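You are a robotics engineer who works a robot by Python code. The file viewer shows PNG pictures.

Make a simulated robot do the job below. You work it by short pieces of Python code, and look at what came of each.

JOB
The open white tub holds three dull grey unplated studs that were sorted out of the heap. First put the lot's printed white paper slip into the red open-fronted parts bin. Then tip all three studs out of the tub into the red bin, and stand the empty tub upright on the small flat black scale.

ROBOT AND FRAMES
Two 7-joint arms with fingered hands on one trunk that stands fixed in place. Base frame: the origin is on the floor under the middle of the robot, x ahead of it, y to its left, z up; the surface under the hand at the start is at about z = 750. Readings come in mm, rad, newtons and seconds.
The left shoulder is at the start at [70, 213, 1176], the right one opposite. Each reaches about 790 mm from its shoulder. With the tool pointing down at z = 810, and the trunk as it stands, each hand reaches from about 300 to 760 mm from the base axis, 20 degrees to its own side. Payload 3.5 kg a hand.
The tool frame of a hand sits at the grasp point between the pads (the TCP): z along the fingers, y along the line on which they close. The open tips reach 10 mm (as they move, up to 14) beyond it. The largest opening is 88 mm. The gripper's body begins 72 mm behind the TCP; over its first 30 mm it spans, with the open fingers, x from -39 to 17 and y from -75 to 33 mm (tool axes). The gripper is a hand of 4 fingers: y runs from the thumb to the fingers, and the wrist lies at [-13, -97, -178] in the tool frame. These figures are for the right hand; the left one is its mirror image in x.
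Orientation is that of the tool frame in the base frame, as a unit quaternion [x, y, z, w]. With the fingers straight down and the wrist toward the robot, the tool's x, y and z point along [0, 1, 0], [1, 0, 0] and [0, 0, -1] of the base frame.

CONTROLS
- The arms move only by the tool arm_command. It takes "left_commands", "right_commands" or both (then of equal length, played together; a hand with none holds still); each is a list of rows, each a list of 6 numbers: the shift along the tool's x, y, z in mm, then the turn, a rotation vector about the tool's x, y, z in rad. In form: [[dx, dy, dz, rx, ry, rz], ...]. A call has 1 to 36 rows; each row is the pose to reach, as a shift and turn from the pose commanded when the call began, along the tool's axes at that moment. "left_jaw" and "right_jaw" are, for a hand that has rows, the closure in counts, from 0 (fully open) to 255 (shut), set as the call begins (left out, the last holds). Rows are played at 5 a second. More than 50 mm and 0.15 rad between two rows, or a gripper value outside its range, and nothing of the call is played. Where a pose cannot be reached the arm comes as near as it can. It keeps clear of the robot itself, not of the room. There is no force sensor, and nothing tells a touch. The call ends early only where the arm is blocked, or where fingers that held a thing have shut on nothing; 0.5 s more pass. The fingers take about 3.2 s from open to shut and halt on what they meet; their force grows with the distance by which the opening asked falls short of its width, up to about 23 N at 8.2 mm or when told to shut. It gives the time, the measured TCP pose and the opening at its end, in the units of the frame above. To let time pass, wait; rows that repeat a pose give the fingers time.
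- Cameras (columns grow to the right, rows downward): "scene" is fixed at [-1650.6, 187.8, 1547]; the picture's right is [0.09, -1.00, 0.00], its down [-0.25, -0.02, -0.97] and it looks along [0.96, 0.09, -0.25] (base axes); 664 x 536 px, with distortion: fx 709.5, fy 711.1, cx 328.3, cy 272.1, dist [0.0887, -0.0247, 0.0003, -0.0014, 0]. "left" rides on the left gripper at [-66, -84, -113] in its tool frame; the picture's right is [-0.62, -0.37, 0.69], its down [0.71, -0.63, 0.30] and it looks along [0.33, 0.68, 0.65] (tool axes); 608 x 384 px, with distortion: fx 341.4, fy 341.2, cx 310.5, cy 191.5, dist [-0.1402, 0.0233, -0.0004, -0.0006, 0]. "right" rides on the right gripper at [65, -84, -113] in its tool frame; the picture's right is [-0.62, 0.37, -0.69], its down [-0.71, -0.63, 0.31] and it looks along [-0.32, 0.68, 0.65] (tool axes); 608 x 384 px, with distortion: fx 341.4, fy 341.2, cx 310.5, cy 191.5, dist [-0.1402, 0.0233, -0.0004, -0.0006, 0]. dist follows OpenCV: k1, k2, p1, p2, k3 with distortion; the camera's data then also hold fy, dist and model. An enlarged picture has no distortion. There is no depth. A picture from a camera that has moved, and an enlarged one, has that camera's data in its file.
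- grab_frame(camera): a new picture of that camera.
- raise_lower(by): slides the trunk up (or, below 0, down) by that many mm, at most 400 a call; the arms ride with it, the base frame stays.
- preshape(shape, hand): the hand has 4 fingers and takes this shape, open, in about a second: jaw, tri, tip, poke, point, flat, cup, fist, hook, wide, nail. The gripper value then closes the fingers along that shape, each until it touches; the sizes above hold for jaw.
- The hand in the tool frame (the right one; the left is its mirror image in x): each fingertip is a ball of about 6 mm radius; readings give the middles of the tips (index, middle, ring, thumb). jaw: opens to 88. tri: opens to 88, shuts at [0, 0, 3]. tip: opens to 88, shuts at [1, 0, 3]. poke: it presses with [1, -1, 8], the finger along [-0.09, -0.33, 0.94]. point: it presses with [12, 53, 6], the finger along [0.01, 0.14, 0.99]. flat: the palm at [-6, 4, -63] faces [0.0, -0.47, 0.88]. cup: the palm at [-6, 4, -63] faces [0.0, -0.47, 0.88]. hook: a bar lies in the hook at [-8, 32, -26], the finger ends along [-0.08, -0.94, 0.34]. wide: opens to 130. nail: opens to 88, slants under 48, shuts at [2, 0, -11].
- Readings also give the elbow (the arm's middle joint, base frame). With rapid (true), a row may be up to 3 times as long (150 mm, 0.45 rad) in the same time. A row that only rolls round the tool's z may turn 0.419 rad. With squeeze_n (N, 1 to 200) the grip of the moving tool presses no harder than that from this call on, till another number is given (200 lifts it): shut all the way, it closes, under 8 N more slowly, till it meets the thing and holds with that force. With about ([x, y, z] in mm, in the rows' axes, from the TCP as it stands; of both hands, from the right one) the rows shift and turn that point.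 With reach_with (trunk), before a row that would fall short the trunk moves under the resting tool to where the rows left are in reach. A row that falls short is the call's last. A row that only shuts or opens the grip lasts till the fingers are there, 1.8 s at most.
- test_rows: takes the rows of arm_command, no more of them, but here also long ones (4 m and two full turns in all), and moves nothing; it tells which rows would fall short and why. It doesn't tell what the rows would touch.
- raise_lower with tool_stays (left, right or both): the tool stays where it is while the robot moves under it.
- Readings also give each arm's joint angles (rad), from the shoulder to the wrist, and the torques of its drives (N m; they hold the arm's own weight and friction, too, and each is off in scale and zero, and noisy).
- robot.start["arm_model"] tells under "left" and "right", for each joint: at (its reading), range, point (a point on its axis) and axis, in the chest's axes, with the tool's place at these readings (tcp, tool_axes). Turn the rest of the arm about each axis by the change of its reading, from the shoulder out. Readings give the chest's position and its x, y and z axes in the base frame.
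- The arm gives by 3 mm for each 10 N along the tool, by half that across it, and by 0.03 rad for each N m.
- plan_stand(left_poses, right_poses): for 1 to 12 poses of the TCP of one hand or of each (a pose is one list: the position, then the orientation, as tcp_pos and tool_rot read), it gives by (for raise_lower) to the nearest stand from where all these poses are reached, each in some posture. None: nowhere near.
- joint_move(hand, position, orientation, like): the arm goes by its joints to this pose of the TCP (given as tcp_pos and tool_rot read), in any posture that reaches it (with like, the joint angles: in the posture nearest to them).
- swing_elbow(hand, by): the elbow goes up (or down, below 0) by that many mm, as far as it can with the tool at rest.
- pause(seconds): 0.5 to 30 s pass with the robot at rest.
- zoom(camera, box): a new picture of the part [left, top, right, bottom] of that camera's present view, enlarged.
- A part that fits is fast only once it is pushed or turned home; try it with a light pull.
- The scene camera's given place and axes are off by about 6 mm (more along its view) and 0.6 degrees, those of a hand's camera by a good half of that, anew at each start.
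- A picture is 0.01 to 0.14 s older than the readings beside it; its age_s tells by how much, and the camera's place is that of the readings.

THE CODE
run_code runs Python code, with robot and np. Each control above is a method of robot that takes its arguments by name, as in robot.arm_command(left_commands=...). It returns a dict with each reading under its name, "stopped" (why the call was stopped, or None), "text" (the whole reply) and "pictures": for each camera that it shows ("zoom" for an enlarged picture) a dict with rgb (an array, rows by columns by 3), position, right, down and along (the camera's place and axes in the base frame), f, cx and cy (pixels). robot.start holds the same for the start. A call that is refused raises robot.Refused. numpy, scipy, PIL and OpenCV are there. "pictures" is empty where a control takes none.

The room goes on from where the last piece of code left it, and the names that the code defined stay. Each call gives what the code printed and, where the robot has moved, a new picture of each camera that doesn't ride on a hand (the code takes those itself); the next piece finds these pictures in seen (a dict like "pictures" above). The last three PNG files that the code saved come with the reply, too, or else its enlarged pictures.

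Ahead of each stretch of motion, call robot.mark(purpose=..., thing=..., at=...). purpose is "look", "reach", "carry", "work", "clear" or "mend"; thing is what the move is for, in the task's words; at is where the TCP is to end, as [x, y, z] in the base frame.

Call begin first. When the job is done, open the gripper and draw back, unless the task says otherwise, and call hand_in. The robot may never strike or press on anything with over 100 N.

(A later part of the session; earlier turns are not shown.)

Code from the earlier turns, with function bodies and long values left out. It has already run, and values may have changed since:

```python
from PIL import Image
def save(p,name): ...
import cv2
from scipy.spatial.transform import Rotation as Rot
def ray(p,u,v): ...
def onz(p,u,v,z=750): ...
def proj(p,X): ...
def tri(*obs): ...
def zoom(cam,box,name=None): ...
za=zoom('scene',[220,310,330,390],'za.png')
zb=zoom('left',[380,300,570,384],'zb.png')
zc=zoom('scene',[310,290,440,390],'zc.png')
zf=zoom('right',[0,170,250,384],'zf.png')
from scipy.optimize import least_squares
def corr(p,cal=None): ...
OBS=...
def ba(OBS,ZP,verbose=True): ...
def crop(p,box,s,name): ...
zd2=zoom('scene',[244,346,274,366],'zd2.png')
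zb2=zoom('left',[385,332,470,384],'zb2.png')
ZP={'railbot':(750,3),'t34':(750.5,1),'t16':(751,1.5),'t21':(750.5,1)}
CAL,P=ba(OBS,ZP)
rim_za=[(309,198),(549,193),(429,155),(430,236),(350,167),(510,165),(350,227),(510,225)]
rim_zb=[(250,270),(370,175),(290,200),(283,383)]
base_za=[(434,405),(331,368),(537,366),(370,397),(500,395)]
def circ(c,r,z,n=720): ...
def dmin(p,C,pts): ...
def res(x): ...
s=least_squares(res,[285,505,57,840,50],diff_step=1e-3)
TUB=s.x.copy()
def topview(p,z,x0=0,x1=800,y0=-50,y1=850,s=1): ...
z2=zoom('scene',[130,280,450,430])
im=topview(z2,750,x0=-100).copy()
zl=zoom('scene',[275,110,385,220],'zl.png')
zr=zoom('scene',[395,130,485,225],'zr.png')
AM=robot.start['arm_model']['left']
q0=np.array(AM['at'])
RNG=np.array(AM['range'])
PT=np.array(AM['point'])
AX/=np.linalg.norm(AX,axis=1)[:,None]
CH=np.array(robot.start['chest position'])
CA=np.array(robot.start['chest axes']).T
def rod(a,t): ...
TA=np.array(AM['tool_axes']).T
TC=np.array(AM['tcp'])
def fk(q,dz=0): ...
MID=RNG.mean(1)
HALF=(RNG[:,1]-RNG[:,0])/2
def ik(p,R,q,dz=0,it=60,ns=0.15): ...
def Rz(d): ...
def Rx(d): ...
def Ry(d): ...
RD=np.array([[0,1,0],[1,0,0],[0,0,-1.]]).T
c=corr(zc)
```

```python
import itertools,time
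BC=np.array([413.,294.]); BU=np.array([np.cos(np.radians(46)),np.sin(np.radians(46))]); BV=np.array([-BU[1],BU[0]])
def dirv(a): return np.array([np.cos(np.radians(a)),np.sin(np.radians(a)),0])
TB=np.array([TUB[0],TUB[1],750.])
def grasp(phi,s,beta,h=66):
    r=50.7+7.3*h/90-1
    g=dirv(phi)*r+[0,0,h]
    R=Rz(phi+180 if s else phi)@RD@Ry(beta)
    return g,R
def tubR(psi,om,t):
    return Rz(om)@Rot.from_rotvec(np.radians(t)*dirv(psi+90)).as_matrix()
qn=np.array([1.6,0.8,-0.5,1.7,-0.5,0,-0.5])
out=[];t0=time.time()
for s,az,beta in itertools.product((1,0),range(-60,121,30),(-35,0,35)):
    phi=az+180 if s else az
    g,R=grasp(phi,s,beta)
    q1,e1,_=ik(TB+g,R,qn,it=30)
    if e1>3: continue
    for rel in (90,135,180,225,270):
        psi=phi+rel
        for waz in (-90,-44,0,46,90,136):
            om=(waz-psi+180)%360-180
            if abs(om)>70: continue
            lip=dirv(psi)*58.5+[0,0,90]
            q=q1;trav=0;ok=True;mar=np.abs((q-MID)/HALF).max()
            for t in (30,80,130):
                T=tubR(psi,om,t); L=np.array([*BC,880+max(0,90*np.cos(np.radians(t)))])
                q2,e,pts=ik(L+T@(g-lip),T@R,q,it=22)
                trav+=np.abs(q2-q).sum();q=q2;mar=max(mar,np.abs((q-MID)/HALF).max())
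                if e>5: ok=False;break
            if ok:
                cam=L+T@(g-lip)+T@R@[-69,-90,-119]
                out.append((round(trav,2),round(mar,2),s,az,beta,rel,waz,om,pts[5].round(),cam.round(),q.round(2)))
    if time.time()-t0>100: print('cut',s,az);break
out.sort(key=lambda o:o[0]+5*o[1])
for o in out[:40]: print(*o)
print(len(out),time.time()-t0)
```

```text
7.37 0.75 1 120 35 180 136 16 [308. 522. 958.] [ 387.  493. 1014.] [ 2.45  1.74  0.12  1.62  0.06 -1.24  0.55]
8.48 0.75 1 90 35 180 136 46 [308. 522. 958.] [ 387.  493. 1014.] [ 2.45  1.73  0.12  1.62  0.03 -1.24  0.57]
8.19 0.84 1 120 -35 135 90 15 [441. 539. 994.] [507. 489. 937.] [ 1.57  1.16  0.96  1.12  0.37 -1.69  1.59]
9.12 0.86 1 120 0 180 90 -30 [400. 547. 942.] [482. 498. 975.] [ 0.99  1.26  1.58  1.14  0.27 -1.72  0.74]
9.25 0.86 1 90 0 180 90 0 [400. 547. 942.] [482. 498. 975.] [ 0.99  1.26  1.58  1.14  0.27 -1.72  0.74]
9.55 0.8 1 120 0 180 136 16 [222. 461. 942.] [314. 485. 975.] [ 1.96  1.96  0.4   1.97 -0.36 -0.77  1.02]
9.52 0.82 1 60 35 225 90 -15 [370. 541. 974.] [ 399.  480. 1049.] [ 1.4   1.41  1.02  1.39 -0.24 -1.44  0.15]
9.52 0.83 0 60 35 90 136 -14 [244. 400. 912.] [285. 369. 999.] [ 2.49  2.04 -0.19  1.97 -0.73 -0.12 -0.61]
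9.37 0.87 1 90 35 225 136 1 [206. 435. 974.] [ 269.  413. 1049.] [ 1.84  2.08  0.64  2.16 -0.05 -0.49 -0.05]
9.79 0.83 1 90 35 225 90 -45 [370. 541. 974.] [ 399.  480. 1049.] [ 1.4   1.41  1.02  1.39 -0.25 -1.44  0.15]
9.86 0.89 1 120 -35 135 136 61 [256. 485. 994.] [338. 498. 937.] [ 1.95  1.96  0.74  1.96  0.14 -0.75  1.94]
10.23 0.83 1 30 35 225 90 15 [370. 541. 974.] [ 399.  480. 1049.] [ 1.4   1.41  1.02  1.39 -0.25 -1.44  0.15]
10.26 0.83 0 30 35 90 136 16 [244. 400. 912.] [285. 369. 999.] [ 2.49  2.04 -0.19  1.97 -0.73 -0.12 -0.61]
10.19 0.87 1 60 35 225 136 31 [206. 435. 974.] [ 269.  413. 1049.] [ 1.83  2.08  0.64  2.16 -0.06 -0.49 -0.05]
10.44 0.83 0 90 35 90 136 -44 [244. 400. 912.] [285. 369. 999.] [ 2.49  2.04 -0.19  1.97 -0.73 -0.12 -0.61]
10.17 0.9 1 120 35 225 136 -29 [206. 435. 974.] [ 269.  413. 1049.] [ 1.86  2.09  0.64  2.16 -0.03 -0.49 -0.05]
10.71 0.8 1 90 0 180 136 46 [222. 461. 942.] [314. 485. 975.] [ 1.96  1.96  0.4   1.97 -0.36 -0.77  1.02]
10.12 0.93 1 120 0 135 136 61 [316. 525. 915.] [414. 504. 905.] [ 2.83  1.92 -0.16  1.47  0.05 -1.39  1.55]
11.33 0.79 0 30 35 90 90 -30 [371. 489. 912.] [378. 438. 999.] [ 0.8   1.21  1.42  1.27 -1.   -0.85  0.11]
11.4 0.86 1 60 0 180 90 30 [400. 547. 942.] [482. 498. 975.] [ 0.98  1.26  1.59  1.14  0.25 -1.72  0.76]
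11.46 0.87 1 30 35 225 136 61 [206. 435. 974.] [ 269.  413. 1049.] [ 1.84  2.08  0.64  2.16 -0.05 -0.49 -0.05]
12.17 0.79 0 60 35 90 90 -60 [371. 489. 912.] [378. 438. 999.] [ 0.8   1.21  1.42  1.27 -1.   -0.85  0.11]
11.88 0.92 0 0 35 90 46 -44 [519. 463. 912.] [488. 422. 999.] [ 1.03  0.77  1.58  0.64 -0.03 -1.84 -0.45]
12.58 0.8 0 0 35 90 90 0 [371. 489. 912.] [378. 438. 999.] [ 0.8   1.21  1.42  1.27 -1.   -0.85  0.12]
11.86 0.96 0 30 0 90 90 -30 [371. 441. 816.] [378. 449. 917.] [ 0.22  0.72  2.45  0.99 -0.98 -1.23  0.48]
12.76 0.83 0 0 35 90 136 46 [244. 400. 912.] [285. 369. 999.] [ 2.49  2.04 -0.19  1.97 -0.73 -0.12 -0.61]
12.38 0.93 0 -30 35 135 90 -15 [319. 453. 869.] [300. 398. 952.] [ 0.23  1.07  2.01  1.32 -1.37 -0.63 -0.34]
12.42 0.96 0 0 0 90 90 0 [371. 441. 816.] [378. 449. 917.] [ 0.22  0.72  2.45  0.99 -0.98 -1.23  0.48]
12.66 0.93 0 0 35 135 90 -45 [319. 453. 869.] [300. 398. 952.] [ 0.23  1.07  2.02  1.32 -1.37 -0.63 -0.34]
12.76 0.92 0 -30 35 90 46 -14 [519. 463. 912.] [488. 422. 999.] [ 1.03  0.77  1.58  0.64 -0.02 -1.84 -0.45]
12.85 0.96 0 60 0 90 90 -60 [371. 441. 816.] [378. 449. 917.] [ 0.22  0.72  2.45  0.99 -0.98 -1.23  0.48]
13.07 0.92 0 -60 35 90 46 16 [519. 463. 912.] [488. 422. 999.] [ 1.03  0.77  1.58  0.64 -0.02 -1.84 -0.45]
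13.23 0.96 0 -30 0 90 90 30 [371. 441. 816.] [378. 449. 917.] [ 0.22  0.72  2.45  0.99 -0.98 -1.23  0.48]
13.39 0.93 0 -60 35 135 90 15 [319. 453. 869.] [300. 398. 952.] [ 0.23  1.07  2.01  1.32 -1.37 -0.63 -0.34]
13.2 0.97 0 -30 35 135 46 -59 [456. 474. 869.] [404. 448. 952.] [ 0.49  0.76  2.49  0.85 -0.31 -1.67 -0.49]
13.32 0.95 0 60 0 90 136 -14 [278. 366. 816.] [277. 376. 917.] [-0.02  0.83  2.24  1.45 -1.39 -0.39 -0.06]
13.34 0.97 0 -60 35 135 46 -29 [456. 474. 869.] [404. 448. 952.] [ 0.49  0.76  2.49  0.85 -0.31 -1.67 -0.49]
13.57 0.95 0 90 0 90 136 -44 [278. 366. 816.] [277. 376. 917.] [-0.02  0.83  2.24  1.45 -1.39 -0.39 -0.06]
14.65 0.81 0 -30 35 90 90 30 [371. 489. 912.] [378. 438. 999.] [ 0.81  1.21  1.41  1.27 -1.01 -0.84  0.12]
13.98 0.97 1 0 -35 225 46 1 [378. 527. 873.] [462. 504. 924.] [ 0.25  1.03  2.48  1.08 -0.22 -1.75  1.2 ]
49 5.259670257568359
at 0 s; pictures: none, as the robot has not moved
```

```python
SC=np.array([552.,166.,769.])
def sidegrasp(az,pitch,h=55):
    # tool z forward at azimuth az, pitched down; tool y to the left; index finger up
    z=dirv(az)*np.cos(np.radians(pitch))+[0,0,-np.sin(np.radians(pitch))]; y=dirv(az+90)
    return np.array([0,0,h*1.]),np.stack([np.cross(y,z),y,z],1)
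def search(cands,dz=0):
    out=[]
    for tag,g,R,az in cands:
        q1,e1,_=ik(TB+g,R,qn,dz,it=40)
        if e1>3: print('no',tag); continue
        for rel in (-135,-90,-45,0,45,90,135):
            psi=az+rel
            for waz in (-90,-44,0,46,90,136):
                om=(waz-psi+180)%360-180
                if abs(om)>70: continue
                lip=dirv(psi)*58.5+[0,0,90]
                q=q1;trav=0;ok=True;mar=np.abs((q-MID)/HALF).max()
                for t in (30,80,130):
                    T=tubR(psi,om,t); L=np.array([*BC,880+max(0,90*np.cos(np.radians(t)))])
                    q2,e,pts=ik(L+T@(g-lip),T@R,q,dz,it=22)
                    trav+=np.abs(q2-q).sum();q=q2;mar=max(mar,np.abs((q-MID)/HALF).max())
                    if e>5: ok=False;break
                if ok:
                    cam=L+T@(g-lip)+T@R@[-69,-90,-119]
                    out.append((round(trav,2),round(mar,2),tag,rel,waz,om,pts[5].round(),cam.round(),pts[3].round(),q.round(2)))
    out.sort(key=lambda o:o[0]+5*o[1]); return out
c=[(('side',az,p),*sidegrasp(az,p),az) for az in (-20,0,20,40) for p in (10,25)]
for dz in (0,-80):
    print('dz',dz)
    for o in search(c,dz)[:14]: print(*o)
    for az in (-60,-45,-30,-15,0,15):
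        for p in (10,25,40):
            g,R=sidegrasp(az,p); q,e,pts=ik(SC+g,R,qn,dz,it=60); print('scale',az,p,q.round(2),round(e),pts[5].round(),pts[4].round(),pts[3].round())
```

```text
dz 0
no ('side', 20, 10)
no ('side', 40, 10)
no ('side', 40, 25)
4.5 0.87 ('side', 0, 10) 135 90 -45 [219. 282. 892.] [275. 366. 882.] [-10. 414. 973.] [ 2.65  2.35 -0.49  2.14 -0.85 -0.13  1.03]
4.65 0.85 ('side', -20, 10) 135 90 -25 [219. 282. 892.] [275. 366. 882.] [-10. 414. 973.] [ 2.65  2.35 -0.49  2.14 -0.85 -0.13  1.03]
5.69 0.93 ('side', -20, 25) 135 90 -25 [227. 322. 869.] [294. 396. 881.] [ -5. 427. 985.] [ 2.63  2.29 -0.42  1.99 -0.76 -0.38  1.02]
5.81 0.93 ('side', 0, 25) 135 90 -45 [227. 322. 869.] [294. 396. 881.] [ -5. 427. 985.] [ 2.63  2.29 -0.42  1.99 -0.76 -0.38  1.02]
7.04 0.98 ('side', 20, 25) 135 90 -65 [227. 322. 869.] [294. 396. 881.] [ -5. 427. 985.] [ 2.63  2.29 -0.42  1.99 -0.76 -0.38  1.02]
8.64 0.77 ('side', -20, 10) 135 46 -69 [266. 420. 892.] [364. 442. 882.] [ 114.  494. 1093.] [ 0.54  1.35  1.42  1.75 -1.13 -0.63  1.85]
10.09 0.88 ('side', -20, 10) 0 -90 -70 [ 316.  155. 1071.] [323. 148. 971.] [ 313.  134. 1326.] [ 2.22 -0.23  0.41  2.36  1.24  0.35  0.42]
10.78 0.77 ('side', -20, 25) 135 46 -69 [299. 443. 869.] [398. 450. 881.] [ 113.  478. 1052.] [ 0.28  1.21  1.83  1.5  -1.13 -0.95  1.86]
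12.23 0.89 ('side', -20, 10) 90 0 -70 [ 500.  471. 1010.] [550. 399. 959.] [ 296.  403. 1201.] [ 1.81  0.74  0.37  1.08  0.5  -1.78  0.87]
12.98 0.99 ('side', -20, 25) 0 -90 -70 [ 317.  129. 1034.] [323. 146. 935.] [ 323.   92. 1275.] [ 2.05 -0.38  0.39  2.24  1.44  0.2   0.44]
14.16 0.88 ('side', -20, 10) 45 -44 -69 [ 560.  231. 1084.] [541. 185. 996.] [ 351.  153. 1251.] [ 1.93 -0.23 -0.23  1.24  0.78 -1.39  0.03]
14.77 0.99 ('side', -20, 25) 45 -44 -69 [ 576.  205. 1049.] [533. 167. 966.] [ 350.  116. 1199.] [ 1.74 -0.38 -0.53  1.12  0.59 -1.58 -0.07]
scale -60 10 [ 0.82  0.84  1.28  1.49 -0.84  0.17 -0.5 ] 0 [379. 271. 843.] [318. 309. 848.] [ 223.  414. 1021.]
scale -60 25 [ 1.2   0.86  0.9   1.67 -0.7   0.45 -0.47] 0 [385. 262. 888.] [336. 313. 904.] [ 258.  422. 1083.]
scale -60 40 [ 1.58  0.74  0.57  1.79 -0.43  0.68 -0.26] 0 [396. 243. 929.] [366. 297. 966.] [ 299.  400. 1152.]
scale -45 10 [ 0.64  0.76  1.47  1.57 -0.98  0.43 -0.72] 0 [358. 223. 843.] [294. 256. 835.] [208. 395. 987.]
scale -45 25 [ 1.09  0.79  0.99  1.74 -0.87  0.8  -0.59] 0 [366. 215. 888.] [318. 269. 890.] [ 262.  406. 1057.]
scale -45 40 [ 1.56  0.66  0.64  1.86 -0.26  1.03 -0.  ] 0 [382. 200. 929.] [364. 255. 972.] [ 313.  380. 1150.]
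scale -30 10 [ 0.41  0.57  1.79  1.55 -1.14  0.52 -1.05] 0 [350. 171. 843.] [282. 183. 822.] [180. 347. 935.]
scale -30 25 [ 1.51  0.4   0.42  1.78 -0.56  1.4   0.28] 0 [359. 165. 888.] [350. 225. 927.] [ 344.  316. 1131.]
scale -30 40 [1.39 0.63 1.03 1.84 0.45 1.29 0.51] 0 [379. 154. 929.] [381. 195. 988.] [ 316.  367. 1116.]
scale -15 10 [ 0.25  0.26  2.1   1.44 -1.29  0.43 -1.37] 0 [356. 118. 843.] [288. 100. 823.] [156. 265. 896.]
scale -15 25 [ 1.29  0.48  0.84  1.73 -0.35  1.62  0.23] 0 [366. 116. 888.] [353. 179. 919.] [ 326.  330. 1082.]
scale -15 40 [0.97 0.63 1.54 1.78 0.22 1.58 0.06] 0 [388. 110. 929.] [374. 174. 959.] [ 280.  364. 1031.]
scale 0 10 [ 1.16  0.3   0.9   1.48 -0.24  1.88  0.54] 0 [375.  69. 843.] [363. 130. 881.] [ 328.  278. 1044.]
scale 0 25 [ 1.1   0.43  1.14  1.6  -0.28  1.82  0.17] 0 [386.  69. 888.] [366. 135. 910.] [ 315.  310. 1039.]
scale 0 40 [ 1.63 -0.27  0.46  1.47  1.34  0.39  2.22] 0 [408.  69. 929.] [389.  16. 973.] [ 353.  122. 1166.]
scale 15 10 [ 1.02  0.21  1.15  1.27 -0.21  1.99  0.46] 11 [406.  27. 843.] [383.  88. 873.] [ 315.  249. 1012.]
scale 15 25 [ 0.99  0.3   1.35  1.4  -0.26  1.98  0.14] 0 [416.  29. 888.] [388.  94. 903.] [ 309.  273. 1011.]
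scale 15 40 [ 1.57 -0.38  0.39  1.2   1.39  0.06  2.23] 4 [439.  37. 929.] [412. -18. 967.] [ 340.   92. 1148.]
dz -80
no ('side', -20, 25)
no ('side', 20, 10)
no ('side', 20, 25)
no ('side', 40, 10)
no ('side', 40, 25)
7.56 0.73 ('side', -20, 10) 135 46 -69 [266. 420. 892.] [364. 442. 882.] [  81.  508. 1072.] [ 1.39  1.59  0.74  2.03 -0.94 -0.58  1.82]
12.79 0.96 ('side', -20, 10) 0 -90 -70 [ 316.  155. 1071.] [323. 148. 971.] [ 255.  167. 1323.] [ 2.55 -0.11  0.51  2.44  1.18  0.21  0.19]
13.5 0.92 ('side', -20, 10) 90 0 -70 [ 500.  471. 1010.] [550. 399. 959.] [ 278.  407. 1179.] [ 2.08  0.74  0.25  1.22  0.55 -1.84  0.91]
15.29 0.97 ('side', -20, 10) 45 -44 -69 [ 560.  231. 1084.] [541. 185. 996.] [ 331.  133. 1213.] [ 2.09 -0.31 -0.35  1.31  0.73 -1.52 -0.07]
scale -60 10 [ 1.1   0.99  1.12  1.79 -0.79  0.32 -0.5 ] 0 [379. 271. 843.] [324. 317. 843.] [ 229.  444. 1001.]
scale -60 25 [ 1.54  0.96  0.74  1.92 -0.58  0.55 -0.4 ] 0 [385. 262. 888.] [342. 318. 904.] [ 255.  442. 1068.]
scale -60 40 [ 1.9   0.79  0.5   2.   -0.22  0.69 -0.11] 0 [396. 243. 929.] [370. 295. 971.] [ 284.  413. 1140.]
scale -45 10 [ 0.82  0.9   1.4   1.87 -0.96  0.6  -0.79] 0 [358. 223. 843.] [300. 263. 825.] [217. 427. 952.]
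scale -45 25 [ 1.42  0.88  0.82  2.   -0.76  0.94 -0.5 ] 0 [366. 215. 888.] [327. 276. 890.] [ 270.  426. 1046.]
scale -45 40 [1.84 0.72 0.67 2.06 0.18 1.02 0.31] 0 [382. 200. 929.] [372. 243. 985.] [ 302.  393. 1136.]
scale -30 10 [ 0.41  0.64  1.91  1.86 -1.16  0.66 -1.3 ] 0 [350. 171. 843.] [286. 179. 810.] [181. 367. 868.]
scale -30 25 [ 1.68  0.58  0.55  2.02 -0.48  1.42  0.14] 0 [359. 165. 888.] [348. 230. 919.] [ 327.  361. 1099.]
scale -30 40 [1.91 0.21 0.62 1.99 1.1  0.96 1.63] 0 [379. 154. 929.] [377. 123. 994.] [ 354.  258. 1170.]
scale -15 10 [ 0.2   0.24  2.27  1.77 -1.28  0.48 -1.73] 0 [356. 118. 843.] [293.  91. 819.] [147. 260. 813.]
scale -15 25 [ 1.4   0.62  0.97  1.96 -0.34  1.7   0.05] 0 [366. 116. 888.] [353. 184. 906.] [ 318.  363. 1035.]
scale -15 40 [ 1.94 -0.14  0.5   1.88  1.25  0.59  2.13] 0 [388. 110. 929.] [369.  60. 977.] [ 350.  159. 1177.]
scale 0 10 [ 0.21 -0.09  2.44  1.58 -1.41  0.25 -1.89] 0 [375.  69. 843.] [320.  23. 835.] [152. 168. 814.]
scale 0 25 [ 1.22  0.52  1.22  1.83 -0.31  1.95  0.  ] 0 [386.  69. 888.] [368. 139. 896.] [321. 334. 994.]
scale 0 40 [ 1.92 -0.28  0.49  1.71  1.31  0.26  2.26] 0 [408.  69. 929.] [380.  18. 971.] [ 342.  118. 1167.]
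scale 15 10 [ 1.16  0.32  1.23  1.57 -0.14  1.99  0.39] 88 [404.  25. 843.] [388.  92. 866.] [331. 280. 971.]
scale 15 25 [ 1.1   0.39  1.43  1.65 -0.23  1.99  0.04] 77 [415.  28. 889.] [392.  97. 893.] [322. 297. 964.]
scale 15 40 [ 1.87 -0.38  0.45  1.47  1.36 -0.05  2.28] 5 [439.  37. 929.] [404. -15. 965.] [ 336.   91. 1149.]
at 0 s; pictures: none, as the robot has not moved
```

```python
from scipy.spatial.transform import Slerp, RotationSpline
from scipy.interpolate import CubicSpline, PchipInterpolator
CP=np.array(robot.start['left_tcp_pos'],float); CR=Rot.from_quat(robot.start['left_tool_rot']).as_matrix()
LAST=robot.start
def rows_of(poses):
    return [list(map(float,np.concatenate([CR.T@(p-CP),Rot.from_matrix(CR.T@R).as_rotvec()]))) for p,R in poses]
def resample(dense,v=42,w=0.12,ease=(True,True),nmin=2):
    P=np.array([d[0] for d in dense]); Rs=Rot.from_matrix(np.array([d[1] for d in dense]))
    dl=np.maximum(np.linalg.norm(np.diff(P,axis=0),axis=1)/v,(Rs[:-1].inv()*Rs[1:]).magnitude()/w)+1e-9
    S=np.concatenate([[0],np.cumsum(dl)])
    n=nmin
    while True:
        wt=np.ones(n)
        for i,f in enumerate((0.35,0.7)):
            if i<n and ease[0]: wt[i]=min(wt[i],f)
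            if i<n and ease[1]: wt[-1-i]=min(wt[-1-i],f)
        if wt.sum()>=S[-1]: break
        n+=1
    s=np.minimum(np.cumsum(wt)/wt.sum()*S[-1],S[-1])
    Ro=Slerp(S,Rs)(s).as_matrix()
    return [(np.array([np.interp(x,S,P[:,k]) for k in range(3)]),Ro[i]) for i,x in enumerate(s)]
def spline(wps,start=None,**kw):
    wps=[start or (CP,CR)]+[(np.array(p,float),R) for p,R in wps]
    P=np.array([w[0] for w in wps]); Rs=Rot.from_matrix(np.array([w[1] for w in wps]))
    t=np.concatenate([[0],np.cumsum(np.hypot(np.linalg.norm(np.diff(P,axis=0),axis=1),200*(Rs[:-1].inv()*Rs[1:]).magnitude())+1e-6)])
    tt=np.linspace(0,t[-1],400)
    Rm=Rs[len(Rs)//2]
    rv=PchipInterpolator(t,(Rm.inv()*Rs).as_rotvec())(tt)
    return resample(list(zip(PchipInterpolator(t,P)(tt),(Rm*Rot.from_rotvec(rv)).as_matrix())),**kw)
def tips(r=None):
    r=r or LAST
    return np.array(r['left_tcp_pos'])+np.array(r['left_fingertips'])@Rot.from_quat(r['left_tool_rot']).as_matrix().T
def report(r):
    R=Rot.from_quat(r['left_tool_rot']).as_matrix()
    print('t',r['clock'],'stopped',r['stopped'],'| tcp',r['left_tcp_pos'],'err',(np.array(r['left_tcp_pos'])-CP).round(1),Rot.from_matrix(R@CR.T).as_rotvec().round(3),'open',r['left_opening'])
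    print(' tips(tool)',r['left_fingertips'],'\n tips(base)',tips(r).round(1).tolist())
    print(' q',r['left_joint angles'],'tau',r['left_joint torques'],'elbow',r['left_elbow'],'chest',r['chest position'])
def go(poses,**kw):
    global CP,CR,LAST
    r=robot.arm_command(left_commands=rows_of(poses),**kw)
    CP,CR=np.array(poses[-1][0],float),poses[-1][1]; LAST=r; report(r)
    if r['stopped']: print(r['text'])
    return r
def test(poses):
    r=robot.test_rows(left_commands=rows_of(poses)); print(len(poses),r['text']); return r
def grab(cam,name=None):
    p=robot.grab_frame(camera=cam)['pictures'][cam]; p['cam']=cam
    if name: save(p,name)
    return p
def zoom(cam,box,name=None):
    p=robot.zoom(camera=cam,box=[int(b) for b in box])['pictures']['zoom']; p['cam']=cam
    if name: save(p,name)
    return p
RS=Rz(-8)@RD
path=spline([((362,598,830),RS)])
test(path+[(np.array([358,598,760.]),RS)])
```

```text
14 every row is in reach
left fingertips at the last pose, as now bent (base frame): [[404.0, 586.0, 760.0], [407.0, 600.0, 759.0], [409.0, 614.0, 762.0], [307.0, 605.0, 761.0]]
at 0 s; pictures: scene
```

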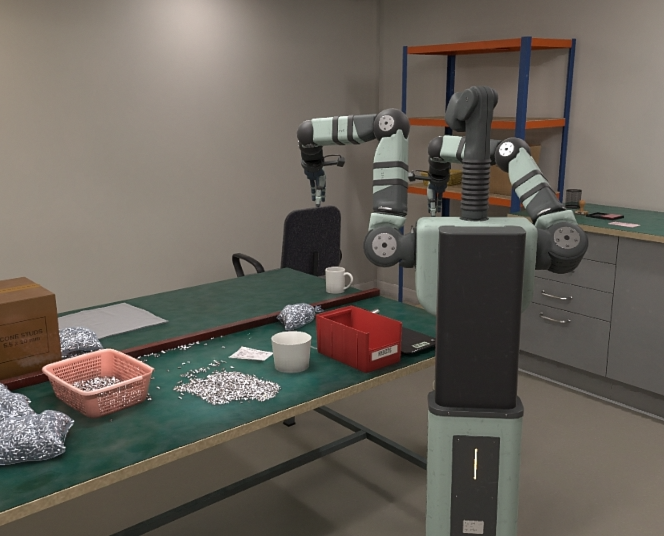

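```python
robot.mark(purpose='reach',thing='printed white paper slip',at=[358,598,762])
go(spline([((358,598,815),RS)]),left_jaw=130)
L1=grab('left','l1.png')
s1=zoom('scene',[205,290,315,380],'s1.png')
```

```text
t 3.9 stopped None | tcp [356.5, 598.2, 817.3] err [-1.5  0.2  2.3] [ 0.004 -0.002 -0.003] open 42.2
 tips(tool) [[-5.5, 27.3, 3.2], [9.2, 28.2, 2.9], [23.5, 28.2, 0.0], [0.3, -28.4, 1.9]] 
 tips(base) [[382.7, 588.9, 814.1], [385.7, 603.3, 814.5], [387.8, 617.4, 817.4], [328.4, 602.5, 815.4]]
 q [2.011, 0.995, -0.745, 1.299, -0.969, -0.112, -0.904] tau [10.19, -8.58, -0.76, -3.93, -0.78, 0.25, -0.01] elbow [208.4, 473.1, 1217.1] chest [3.4, 3.7, 1174.5]
at 4 s; pictures: scene, l1.png, s1.png
```

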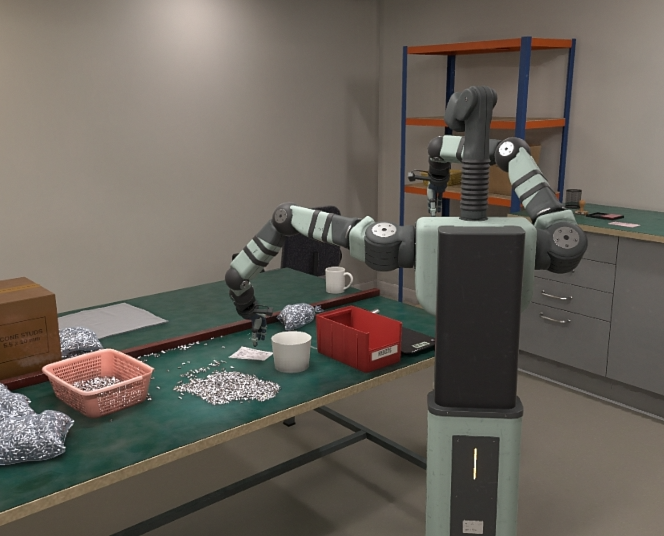

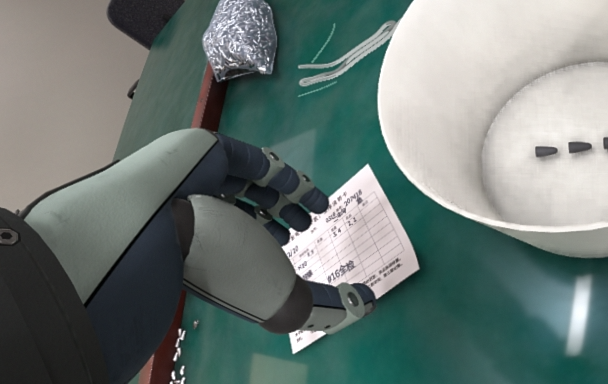

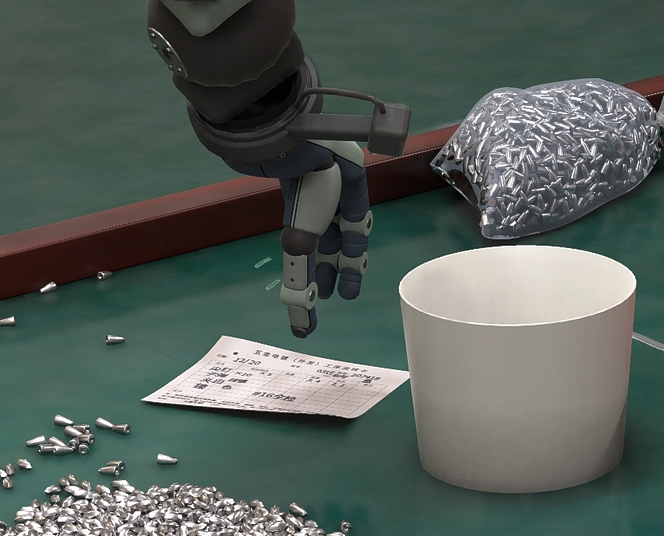

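```python
l1a=zoom('left',[270,155,440,300],'l1a.png')
l1b=zoom('left',[270,230,430,365],'l1b.png')
print('tips in L1',proj(corr(L1),tips()),'in s1',proj(corr(s1),tips()))
for n in ['sTR','sBL','t207','tji','t34','t21','t16','gTR']: print(n,proj(corr(l1a),P[n]),proj(corr(l1b),P[n]))
```

```text
tips in L1 [[313.322 206.793]
 [294.639 225.155]
 [274.363 242.07 ]
 [353.247 307.587]] in s1 [[343.706 287.584]
 [317.038 284.33 ]
 [290.464 276.946]
 [296.932 321.174]]
sTR [[323.426  26.725]] [[ 335.361 -173.168]]
sBL [[138.207 525.037]] [[144.229 341.053]]
t207 [[290.6   109.589]] [[301.487 -87.658]]
tji [[307.7   117.573]] [[319.134 -79.419]]
t34 [[250.33  200.502]] [[259.931   6.157]]
t21 [[289.091 172.199]] [[299.931 -23.049]]
t16 [[260.833 303.408]] [[270.77  112.349]]
gTR [[346.003  93.347]] [[ 358.659 -104.419]]
at 4 s; pictures: l1a.png, l1b.png
```

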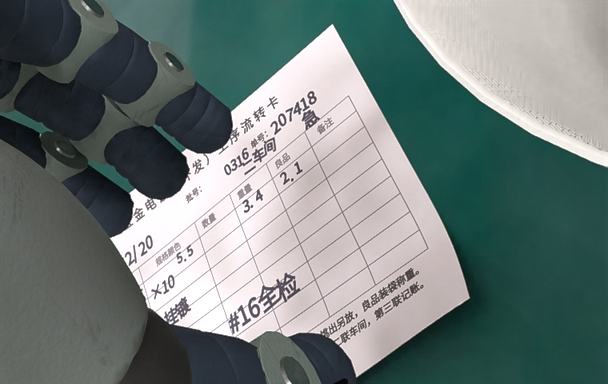

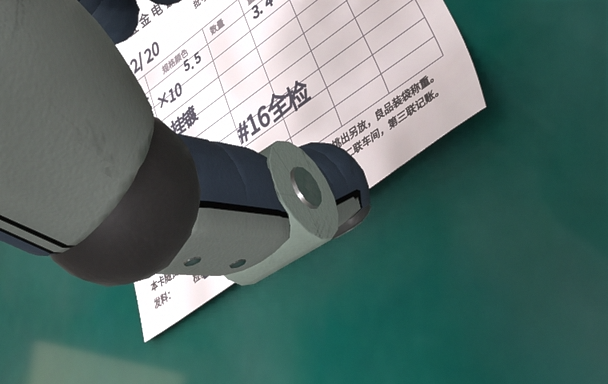

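```python
OBS['sTR']=[(zb2,408,80),(l1a,333,24)]
OBS['sBL']+=[(l1b,144,342)]
OBS['t207']+=[(l1a,294,111)];OBS['tji']+=[(l1a,311,119)];OBS['t34']+=[(l1a,253,202)];OBS['t21']+=[(l1a,291,174)];OBS['t16']+=[(l1a,264,304)];OBS['gTR']+=[(l1a,349,96)]
OBS['t55']+=[(l1a,185,252)];OBS['tx10']+=[(l1a,163,282)]
OBS['sBR']=[(zb,248,348),(l1a,470,298)]
T1=tips()
OBS['thumb']=[(s1,303,325)];OBS['index']=[(s1,349,287)]
KN={'thumb':T1[3],'index':T1[0]}
def ba(OBS,ZP,KN,verbose=True):
    names=list(OBS)
    X0=np.concatenate([np.zeros(18)]+[KN[n] if n in KN else tri(*OBS[n])[0] for n in names])
    def unpack(x): return {'scene':x[0:6],'left':x[6:12],'right':x[12:18]}
    def res(x):
        cal=unpack(x); r=[]; cache={}
        for k,s in (('scene',1),('left',.55),('right',.55)):
            r+=list(cal[k][:3]/(0.008*s))+list(cal[k][3:]/(np.array([4,4,7])*s))
        for i,n in enumerate(names):
            X=x[18+3*i:21+3*i]
            for p,u,v in OBS[n]:
                if id(p) not in cache: cache[id(p)]=corr(p,cal)
                r+=list((proj(cache[id(p)],X)[0]-[u,v])/1.5)
            if n in ZP: r.append((X[2]-ZP[n][0])/ZP[n][1])
            if n in KN: r+=list((X-KN[n])/1.0)
        return np.array(r)
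    s=least_squares(res,X0,loss='soft_l1',x_scale='jac',max_nfev=60)
    cal=unpack(s.x); P={n:s.x[18+3*i:21+3*i] for i,n in enumerate(names)}
    if verbose:
        print(cal,s.cost)
        for n in names: print(n,P[n].round(1),[ (proj(corr(p,cal),P[n])[0]-[u,v]).round(1).tolist() for p,u,v in OBS[n]])
    return cal,P
CAL,P=ba(OBS,{'railbot':(750,5)},KN)
print('BR in zd2',proj(corr(zd2),P['sBR']))
for z in (754,757,760,763):
    X=onz(corr(l1a),470,298,z); print(z,X,proj(corr(zd2),X))
```

```text
{'scene': array([ 0.006, -0.003,  0.01 , -2.926, -0.986,  1.46 ]), 'left': array([-0.004, -0.002, -0.006, -1.594,  1.246, -1.694]), 'right': array([ 0.002,  0.   ,  0.003, -0.219, -0.784, -1.938])} 18.60999839197244
screw [1016.   340.   776.7] [[0.3, 1.2], [0.3, -0.5], [0.6, -0.1]]
railtop [1090.2  246.6  774.6] [[0.0, -0.1], [-0.1, -0.2], [0.1, 0.1]]
railbot [1090.   246.5  750.4] [[0.0, 0.4], [0.2, 0.1], [0.0, -0.1]]
hex [606.4 228.  769.9] [[0.1, 0.0], [0.0, -0.1]]
T [522.6  66.  770.2] [[-0.3, -0.3], [0.3, -0.0]]
dTL [470.8 133.6 768.3] [[0.4, 0.4], [-0.6, -0.0]]
dTR [512.6  90.  768.5] [[1.2, 1.2], [-1.7, 0.1]]
dBR [496.2  74.7 768.3] [[-0.2, -0.2], [0.2, -0.0]]
dBL [454.6 117.9 766.9] [[-1.3, -1.6], [3.9, -0.0]]
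binBL [440.3 430.1 874.3] [[0.5, -0.5], [-0.7, -0.1]]
binBR [544.3 327.1 873.4] [[0.8, -1.4], [-1.8, 0.1]]
sBL [376.  698.1 753.2] [[-1.1, -1.2], [0.0, -0.2], [0.7, -0.1]]
sTR [429.9 563.4 750.3] [[-0.2, 0.1], [0.2, -0.1]]
scoopA [706.8 269.5 777.3] [[-0.5, -0.1], [-0.1, 0.4]]
scoopB [749.4 325.2 789.7] [[-0.1, -0.0], [-0.0, 0.1]]
t1220 [438.1 655.6 751.4] [[0.0, 0.0], [-0.0, 0.0]]
t207 [421.4 588.6 751.6] [[-0.1, 0.2], [0.5, 0.0], [-0.7, -0.2]]
tji [415.3 586.9 751. ] [[0.8, 0.5], [-0.6, 0.8], [-0.6, -0.2]]
t34 [413.7 615.  751.2] [[-0.8, -0.1], [1.0, -0.3], [-0.2, -0.4]]
t21 [409.  601.3 751. ] [[-0.2, 0.0], [-0.3, 0.2], [0.4, -0.6]]
t16 [389.9 630.9 751.1] [[0.3, 0.2], [0.0, 0.1], [-0.5, 0.1]]
t55 [422.3 641.8 750.8] [[-0.4, -0.9], [0.8, -1.9], [0.7, 2.1]]
tx10 [421.4 654.  750.9] [[0.5, -0.3], [-0.2, -0.8], [0.4, 5.4]]
tse [400.1 658.5 752. ] [[-0.3, -0.2], [0.4, -0.2]]
gTR [409.6 575.1 751.1] [[0.3, 0.6], [-0.6, 0.9], [-0.3, -0.9]]
gTL [438.8 674.9 752.1] [[1.0, 0.5], [-2.2, 0.8]]
sBR [345.5 588.4 758.2] [[0.5, -0.1], [-0.2, 0.1]]
thumb [328.3 602.1 814.3] [[-0.5, -1.0]]
index [382.9 588.6 814.5] [[-0.3, 0.5]]
BR in zd2 [[368.8   333.251]]
754 [347.444 589.423 754.   ] [[366.314 349.79 ]]
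757 [346.006 588.681 757.   ] [[368.245 337.878]]
760 [344.568 587.938 760.   ] [[370.179 325.942]]
763 [343.131 587.196 763.   ] [[372.117 313.981]]
at 4 s; pictures: none, as the robot has not moved
```

```python
OFF=np.array([-1.2,0.2,2.0])
RS=Rz(-12)@Ry(-1)@RD
print((RS@np.array(LAST['left_fingertips']).T).T)
go(spline([(np.array([369,601,761.5])-OFF,RS)],v=22))
L2=grab('left','l2.png')
l2a=zoom('left',[250,170,450,350],'l2a.png')
s2=zoom('scene',[222,325,282,375],'s2.png')
```

```text
[[ 25.61  -11.067  -2.723]
 [ 29.542   3.126  -2.407]
 [ 32.465  17.124   0.492]
 [-27.68    6.19   -2.395]]
t 5.3 stopped None | tcp [368.0, 602.1, 762.3] err [-2.2  1.3  2.8] [0.002 0.006 0.004] open 42.2
 tips(tool) [[-5.5, 27.3, 3.2], [9.2, 28.2, 2.9], [23.5, 28.2, 0.0], [0.3, -28.4, 1.9]] 
 tips(base) [[393.6, 591.1, 759.4], [397.5, 605.4, 759.7], [400.4, 619.4, 762.6], [340.3, 608.2, 760.1]]
 q [1.63, 1.101, -0.328, 1.025, -0.927, -0.192, -0.915] tau [10.14, -1.94, -0.26, -4.31, -0.77, 0.26, 0.0] elbow [197.5, 479.9, 1155.0] chest [3.3, 3.9, 1174.5]
at 5 s; pictures: scene, l2.png, l2a.png, s2.png
```

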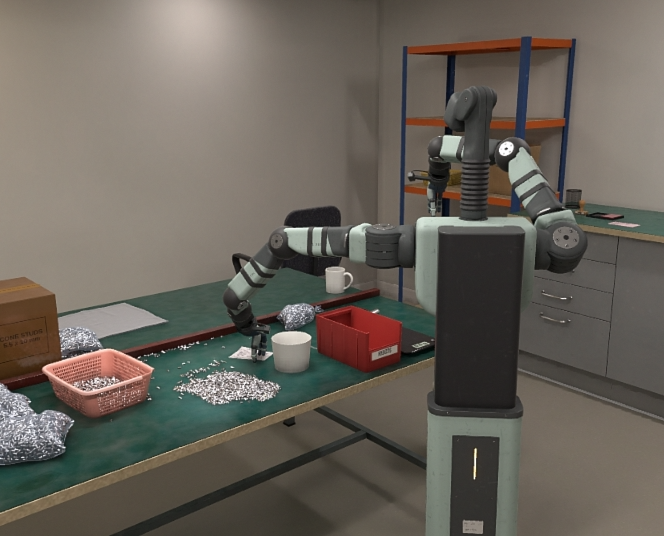

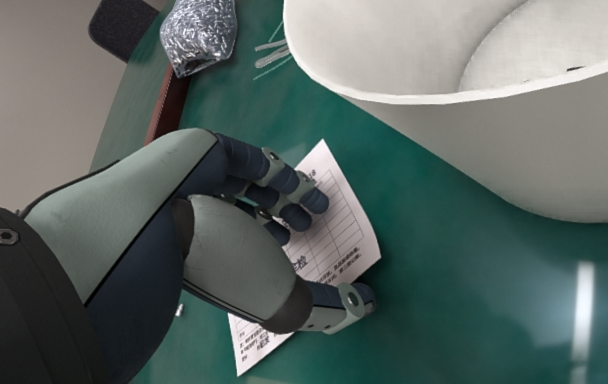

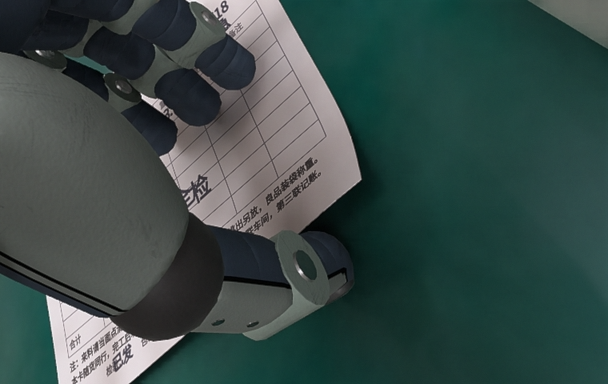

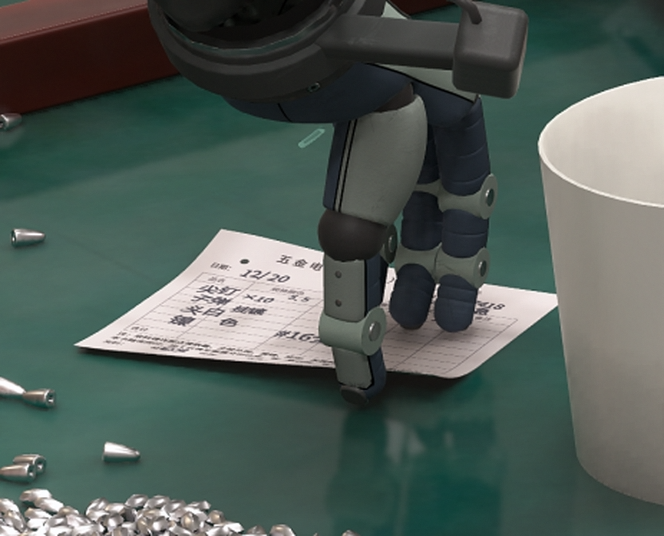

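```python
go([(CP+[0,0,-2.5],CR),(CP+[0,0,-4.2],CR)])
l3a=zoom('left',[250,170,450,350],'l3a.png')
s3=zoom('scene',[222,325,282,375],'s3.png')
```

```text
t 6.0 stopped None | tcp [369.3, 600.3, 759.7] err [-0.9 -0.5  4.4] [0.005 0.006 0.004] open 43.0
 tips(tool) [[-5.5, 27.3, 3.2], [8.7, 26.2, 3.0], [23.5, 28.2, 0.0], [0.0, -29.3, 1.6]] 
 tips(base) [[394.9, 589.4, 756.8], [396.8, 603.5, 757.0], [401.7, 617.6, 760.1], [340.6, 606.3, 757.8]]
 q [1.607, 1.1, -0.305, 1.011, -0.923, -0.194, -0.911] tau [8.32, -1.61, -0.08, -3.17, -0.31, 0.02, 0.08] elbow [196.7, 478.8, 1154.9] chest [3.4, 2.3, 1176.2]
at 6 s; pictures: scene, l3a.png, s3.png
```

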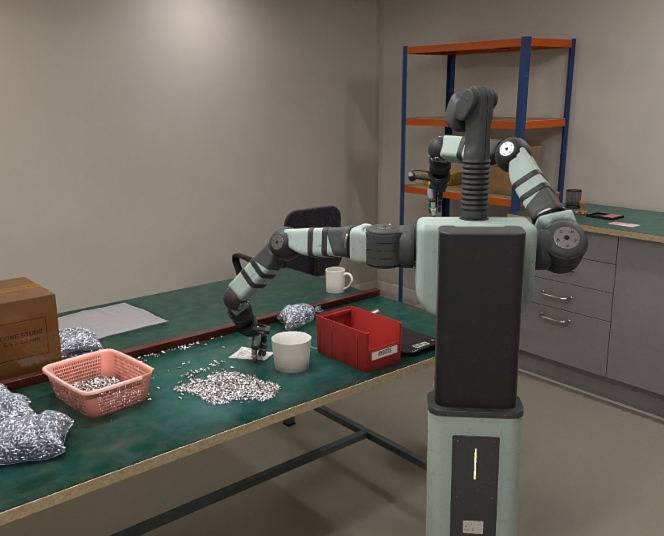

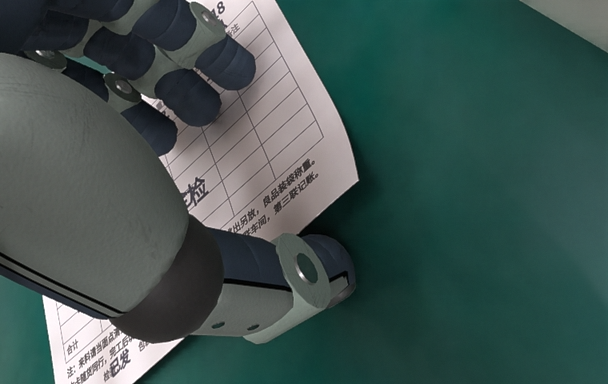

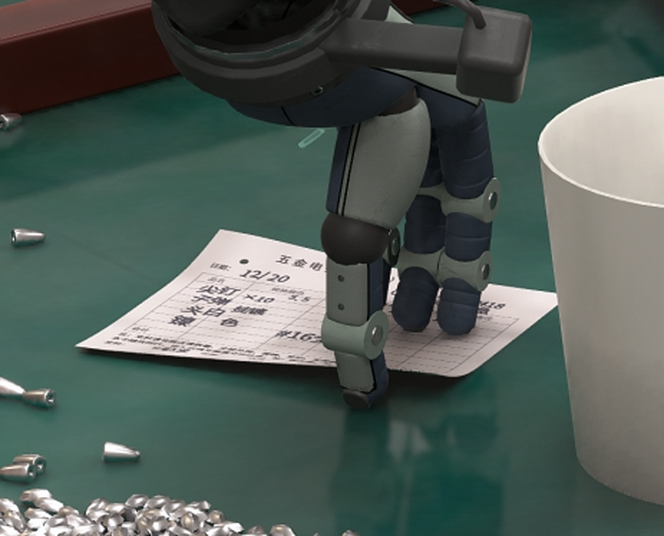

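```python
go([(CP,CR)],left_jaw=190)
l4a=zoom('left',[250,170,450,350],'l4a.png')
s4=zoom('scene',[222,325,282,375],'s4.png')
```

```text
t 7.7 stopped None | tcp [369.7, 599.0, 758.3] err [-0.5 -1.8  3. ] [0.002 0.003 0.001] open 14.8
 tips(tool) [[-4.8, 6.9, 2.1], [9.7, 10.1, 1.4], [23.2, 7.9, -0.3], [-0.7, -7.2, 0.2]] 
 tips(base) [[375.5, 592.9, 756.3], [381.6, 606.4, 757.1], [382.2, 620.1, 758.7], [362.5, 599.8, 758.0]]
 q [1.599, 1.101, -0.297, 1.007, -0.925, -0.192, -0.913] tau [8.42, 0.69, -0.7, -3.14, -0.32, -0.03, -0.01] elbow [199.9, 478.5, 1153.3] chest [3.0, 3.3, 1175.0]
at 8 s; pictures: scene, l4a.png, s4.png
```

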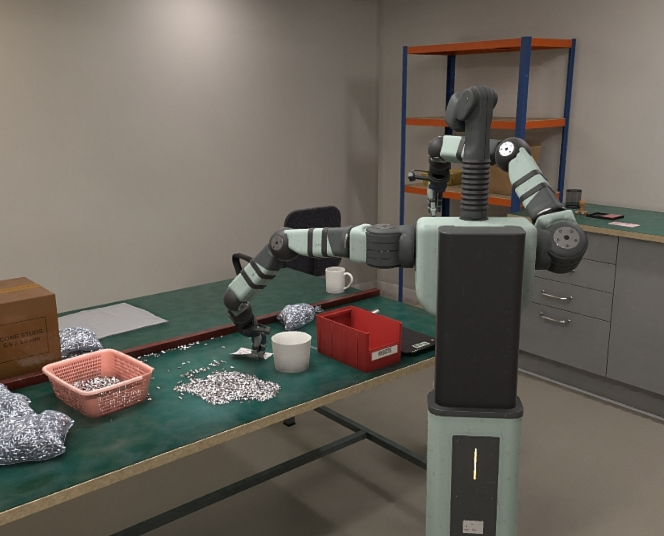

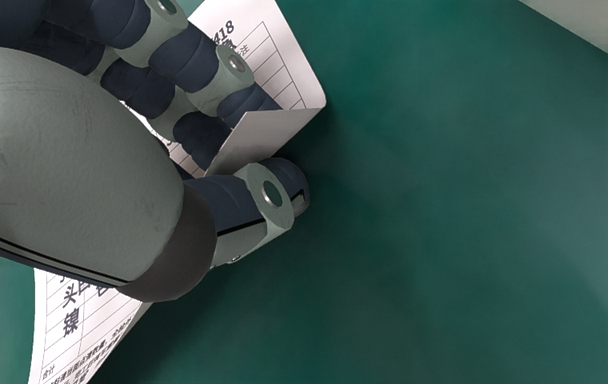

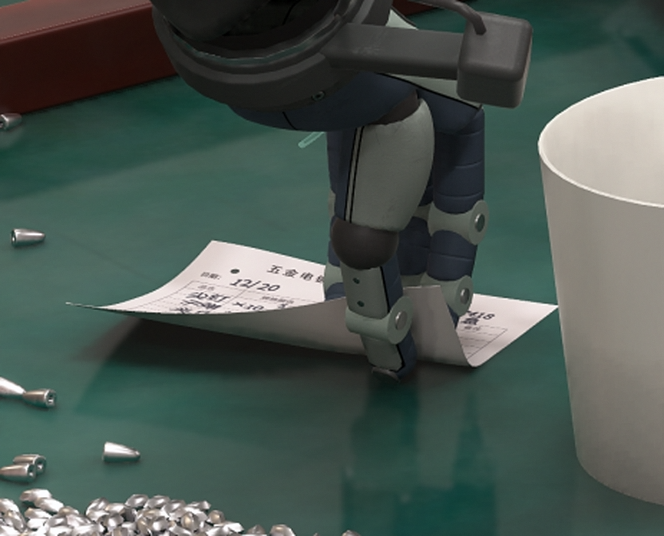

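```python
go([(CP,CR)],left_jaw=255)
robot.mark(purpose='carry',thing='printed white paper slip',at=[410,260,800])
p0=CP.copy()
go([(p0+[0,0,z],CR) for z in (5,15,35,65,100,130,150)])
L5=grab('left','l5.png')
s5=zoom('scene',[205,270,315,380],'s5.png')
```

```text
t 9.1 stopped None | tcp [368.3, 599.6, 759.3] err [-1.9 -1.2  4. ] [0.002 0.    0.001] open 4.8
 tips(tool) [[-2.4, 5.0, 1.6], [9.0, 3.7, 0.5], [23.2, 1.7, -0.3], [1.3, -4.3, 0.1]] 
 tips(base) [[372.7, 596.2, 757.8], [373.8, 607.6, 758.9], [374.8, 621.9, 759.7], [364.4, 601.8, 759.1]]
 q [1.595, 1.105, -0.293, 1.005, -0.929, -0.194, -0.911] tau [8.06, 0.48, -0.52, -4.39, 0.04, 0.13, -0.01] elbow [196.9, 480.6, 1151.8] chest [2.4, 2.2, 1174.4]
t 11.2 stopped None | tcp [368.1, 599.4, 908.0] err [-2.1 -1.4  2.7] [0.003 0.001 0.003] open 0.0
 tips(tool) [[-5.8, 3.0, 3.5], [8.9, 1.6, 1.8], [22.9, -1.8, 0.1], [-0.5, -2.7, 0.2]] 
 tips(base) [[369.9, 593.1, 904.5], [371.5, 607.8, 906.3], [371.0, 622.2, 907.9], [365.4, 599.5, 907.8]]
 q [2.278, 0.867, -1.016, 1.351, -1.089, -0.234, -0.833] tau [10.27, -12.15, -0.61, -5.09, -0.62, 0.14, 0.14] elbow [210.2, 454.9, 1274.4] chest [3.5, 2.1, 1176.1]
at 11 s; pictures: scene, l5.png, s5.png
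```

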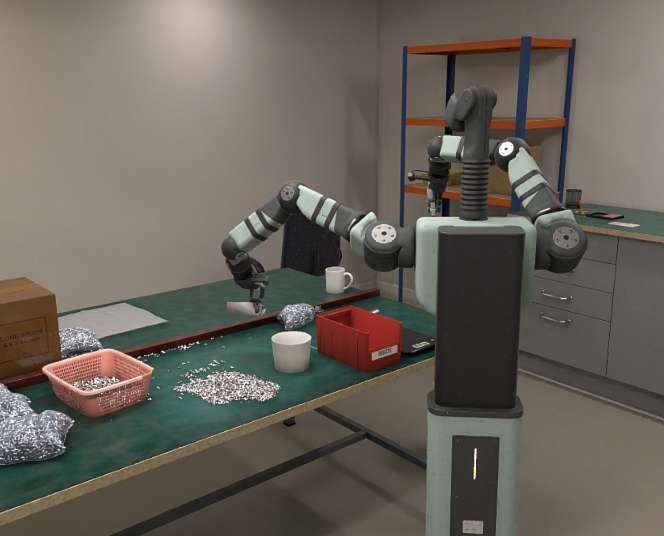

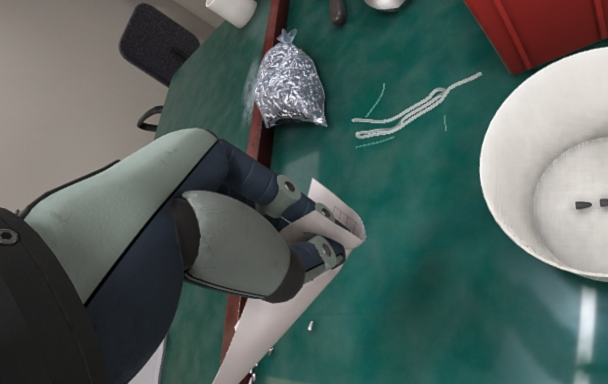

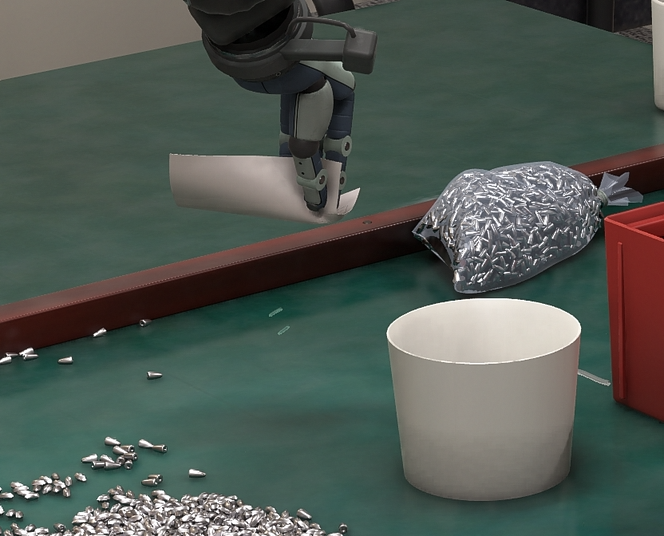

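```python
Rm=Rot.from_quat(LAST['left_tool_rot']).as_matrix(); pm=np.array(LAST['left_tcp_pos'])
for n,a,b in (('TR',(360,188),(312,178)),('BL',(169,154),(205,392)),('fold',(340,220),(366,240))):
    X,e=tri((corr(s5),*a),(corr(L5),*b)); print(n,X,e,Rm.T@(X-pm))
def simik(poses,q,dz=0,ns=0.0,it=6):
    Q=[];E=[];PP=[]
    for p,R in poses:
        q,e,pts=ik(p,R,q,dz,it=it,ns=ns);Q.append(q);E.append(e);PP.append(pts)
    return np.array(Q),np.array(E),np.array(PP)
st=(np.array(robot.start['left_tcp_pos'],float),Rot.from_quat(robot.start['left_tool_rot']).as_matrix())
pa=spline([((358,598,817),Rz(-8)@RD)],start=st); pb=spline([((368,602,760),RS)],start=pa[-1]); pc=spline([((368,600,908),RS)],start=pb[-1])
for ns in (0,0.02,0.1):
    Q,E,PP=simik(pa+pb+pc,q0,ns=ns); print(ns,Q[len(pa)-1],Q[len(pa+pb)-1],Q[-1],PP[-1][3])
print('real [2.011, 0.995, -0.745, 1.299, -0.969, -0.112, -0.904] [1.63, 1.101, -0.328, 1.025, -0.927, -0.192, -0.915]',LAST['left_joint angles'])
# refit tub and bin with the refined calibration
rim_L1=[(378,100),(392,42),(413,1),(395,163),(440,206),(520,230),(600,229)]
rim_L2=[(284,15),(297,62),(340,93),(410,104),(500,96),(600,76)]
rim_L5=[(480,170),(495,112),(540,68),(600,46),(500,226),(550,266),(600,281)]
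def res(x):
    C=circ(x[:2],x[2],x[3],4000)
    return dmin(za,C,rim_za)+dmin(zb,C,rim_zb)+dmin(L1,C,rim_L1)+dmin(L2,C,rim_L2)+dmin(L5,C,rim_L5)+dmin(za,circ(x[:2],x[4],750,3000),base_za)
s=least_squares(res,TUB,diff_step=1e-3,loss='soft_l1'); print(s.x,s.fun.round(1)); TUB=s.x.copy()
c=corr(zc)
print('bin FL top',onz(c,302,231,874),'FR top',onz(c,470,179,874),'FL bot',onz(c,288,436,750),'FR bot',onz(c,462,374,750),'BL bot',onz(c,41,333,750))
zb3=zoom('scene',[310,290,440,390],'zb3.png')
```

```text
TR [412.405 582.318 900.339] [0.2, 0.2] [-7.639 46.747  8.355]
BL [359.769 688.221 932.521] [4.5, 4.5] [ 85.288 -26.025 -24.666]
fold [361.78  586.644 895.518] [1.0, 1.0] [-13.819  -3.755  12.384]
0 [ 1.984  1.006 -0.713  1.257 -0.961 -0.133 -0.877] [ 1.563  1.118 -0.251  0.966 -0.924 -0.224 -0.902] [ 2.288  0.894 -0.987  1.322 -1.062 -0.267 -0.835] [ 205.78   457.424 1272.284]
0.02 [ 2.032  1.031 -0.692  1.272 -0.907 -0.167 -0.919] [ 1.597  1.151 -0.197  0.993 -0.858 -0.271 -0.969] [ 2.368  0.921 -0.959  1.348 -0.969 -0.321 -0.895] [ 193.634  461.491 1277.945]
0.1 [ 2.095  1.064 -0.67   1.291 -0.836 -0.208 -0.973] [ 1.641  1.198 -0.124  1.029 -0.76  -0.327 -1.062] [ 2.446  0.947 -0.936  1.371 -0.877 -0.366 -0.954] [ 181.696  465.341 1282.08 ]
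real [2.011, 0.995, -0.745, 1.299, -0.969, -0.112, -0.904] [1.63, 1.101, -0.328, 1.025, -0.927, -0.192, -0.915] [2.278, 0.867, -1.016, 1.351, -1.089, -0.234, -0.833]
[321.225 491.269  59.241 839.2    50.43 ] [0.3 2.1 1.9 2.3 2.1 0.1 3.2 1.  0.7 1.7 4.9 0.8 0.2 1.7 0.1 1.6 1.9 0.7
 0.6 0.5 1.2 0.8 0.1 1.2 0.9 2.2 1.3 1.2 1.3 0.6 2.4 6.1 1.  1.6 0.7 2.1
 0.1]
bin FL top [283.934 260.091 874.   ] FR top [382.227 165.529 874.   ] FL bot [285.231 267.646 750.   ] FR bot [388.049 168.34  750.   ] BL bot [439.649 425.891 750.   ]
at 11 s; pictures: zb3.png
```

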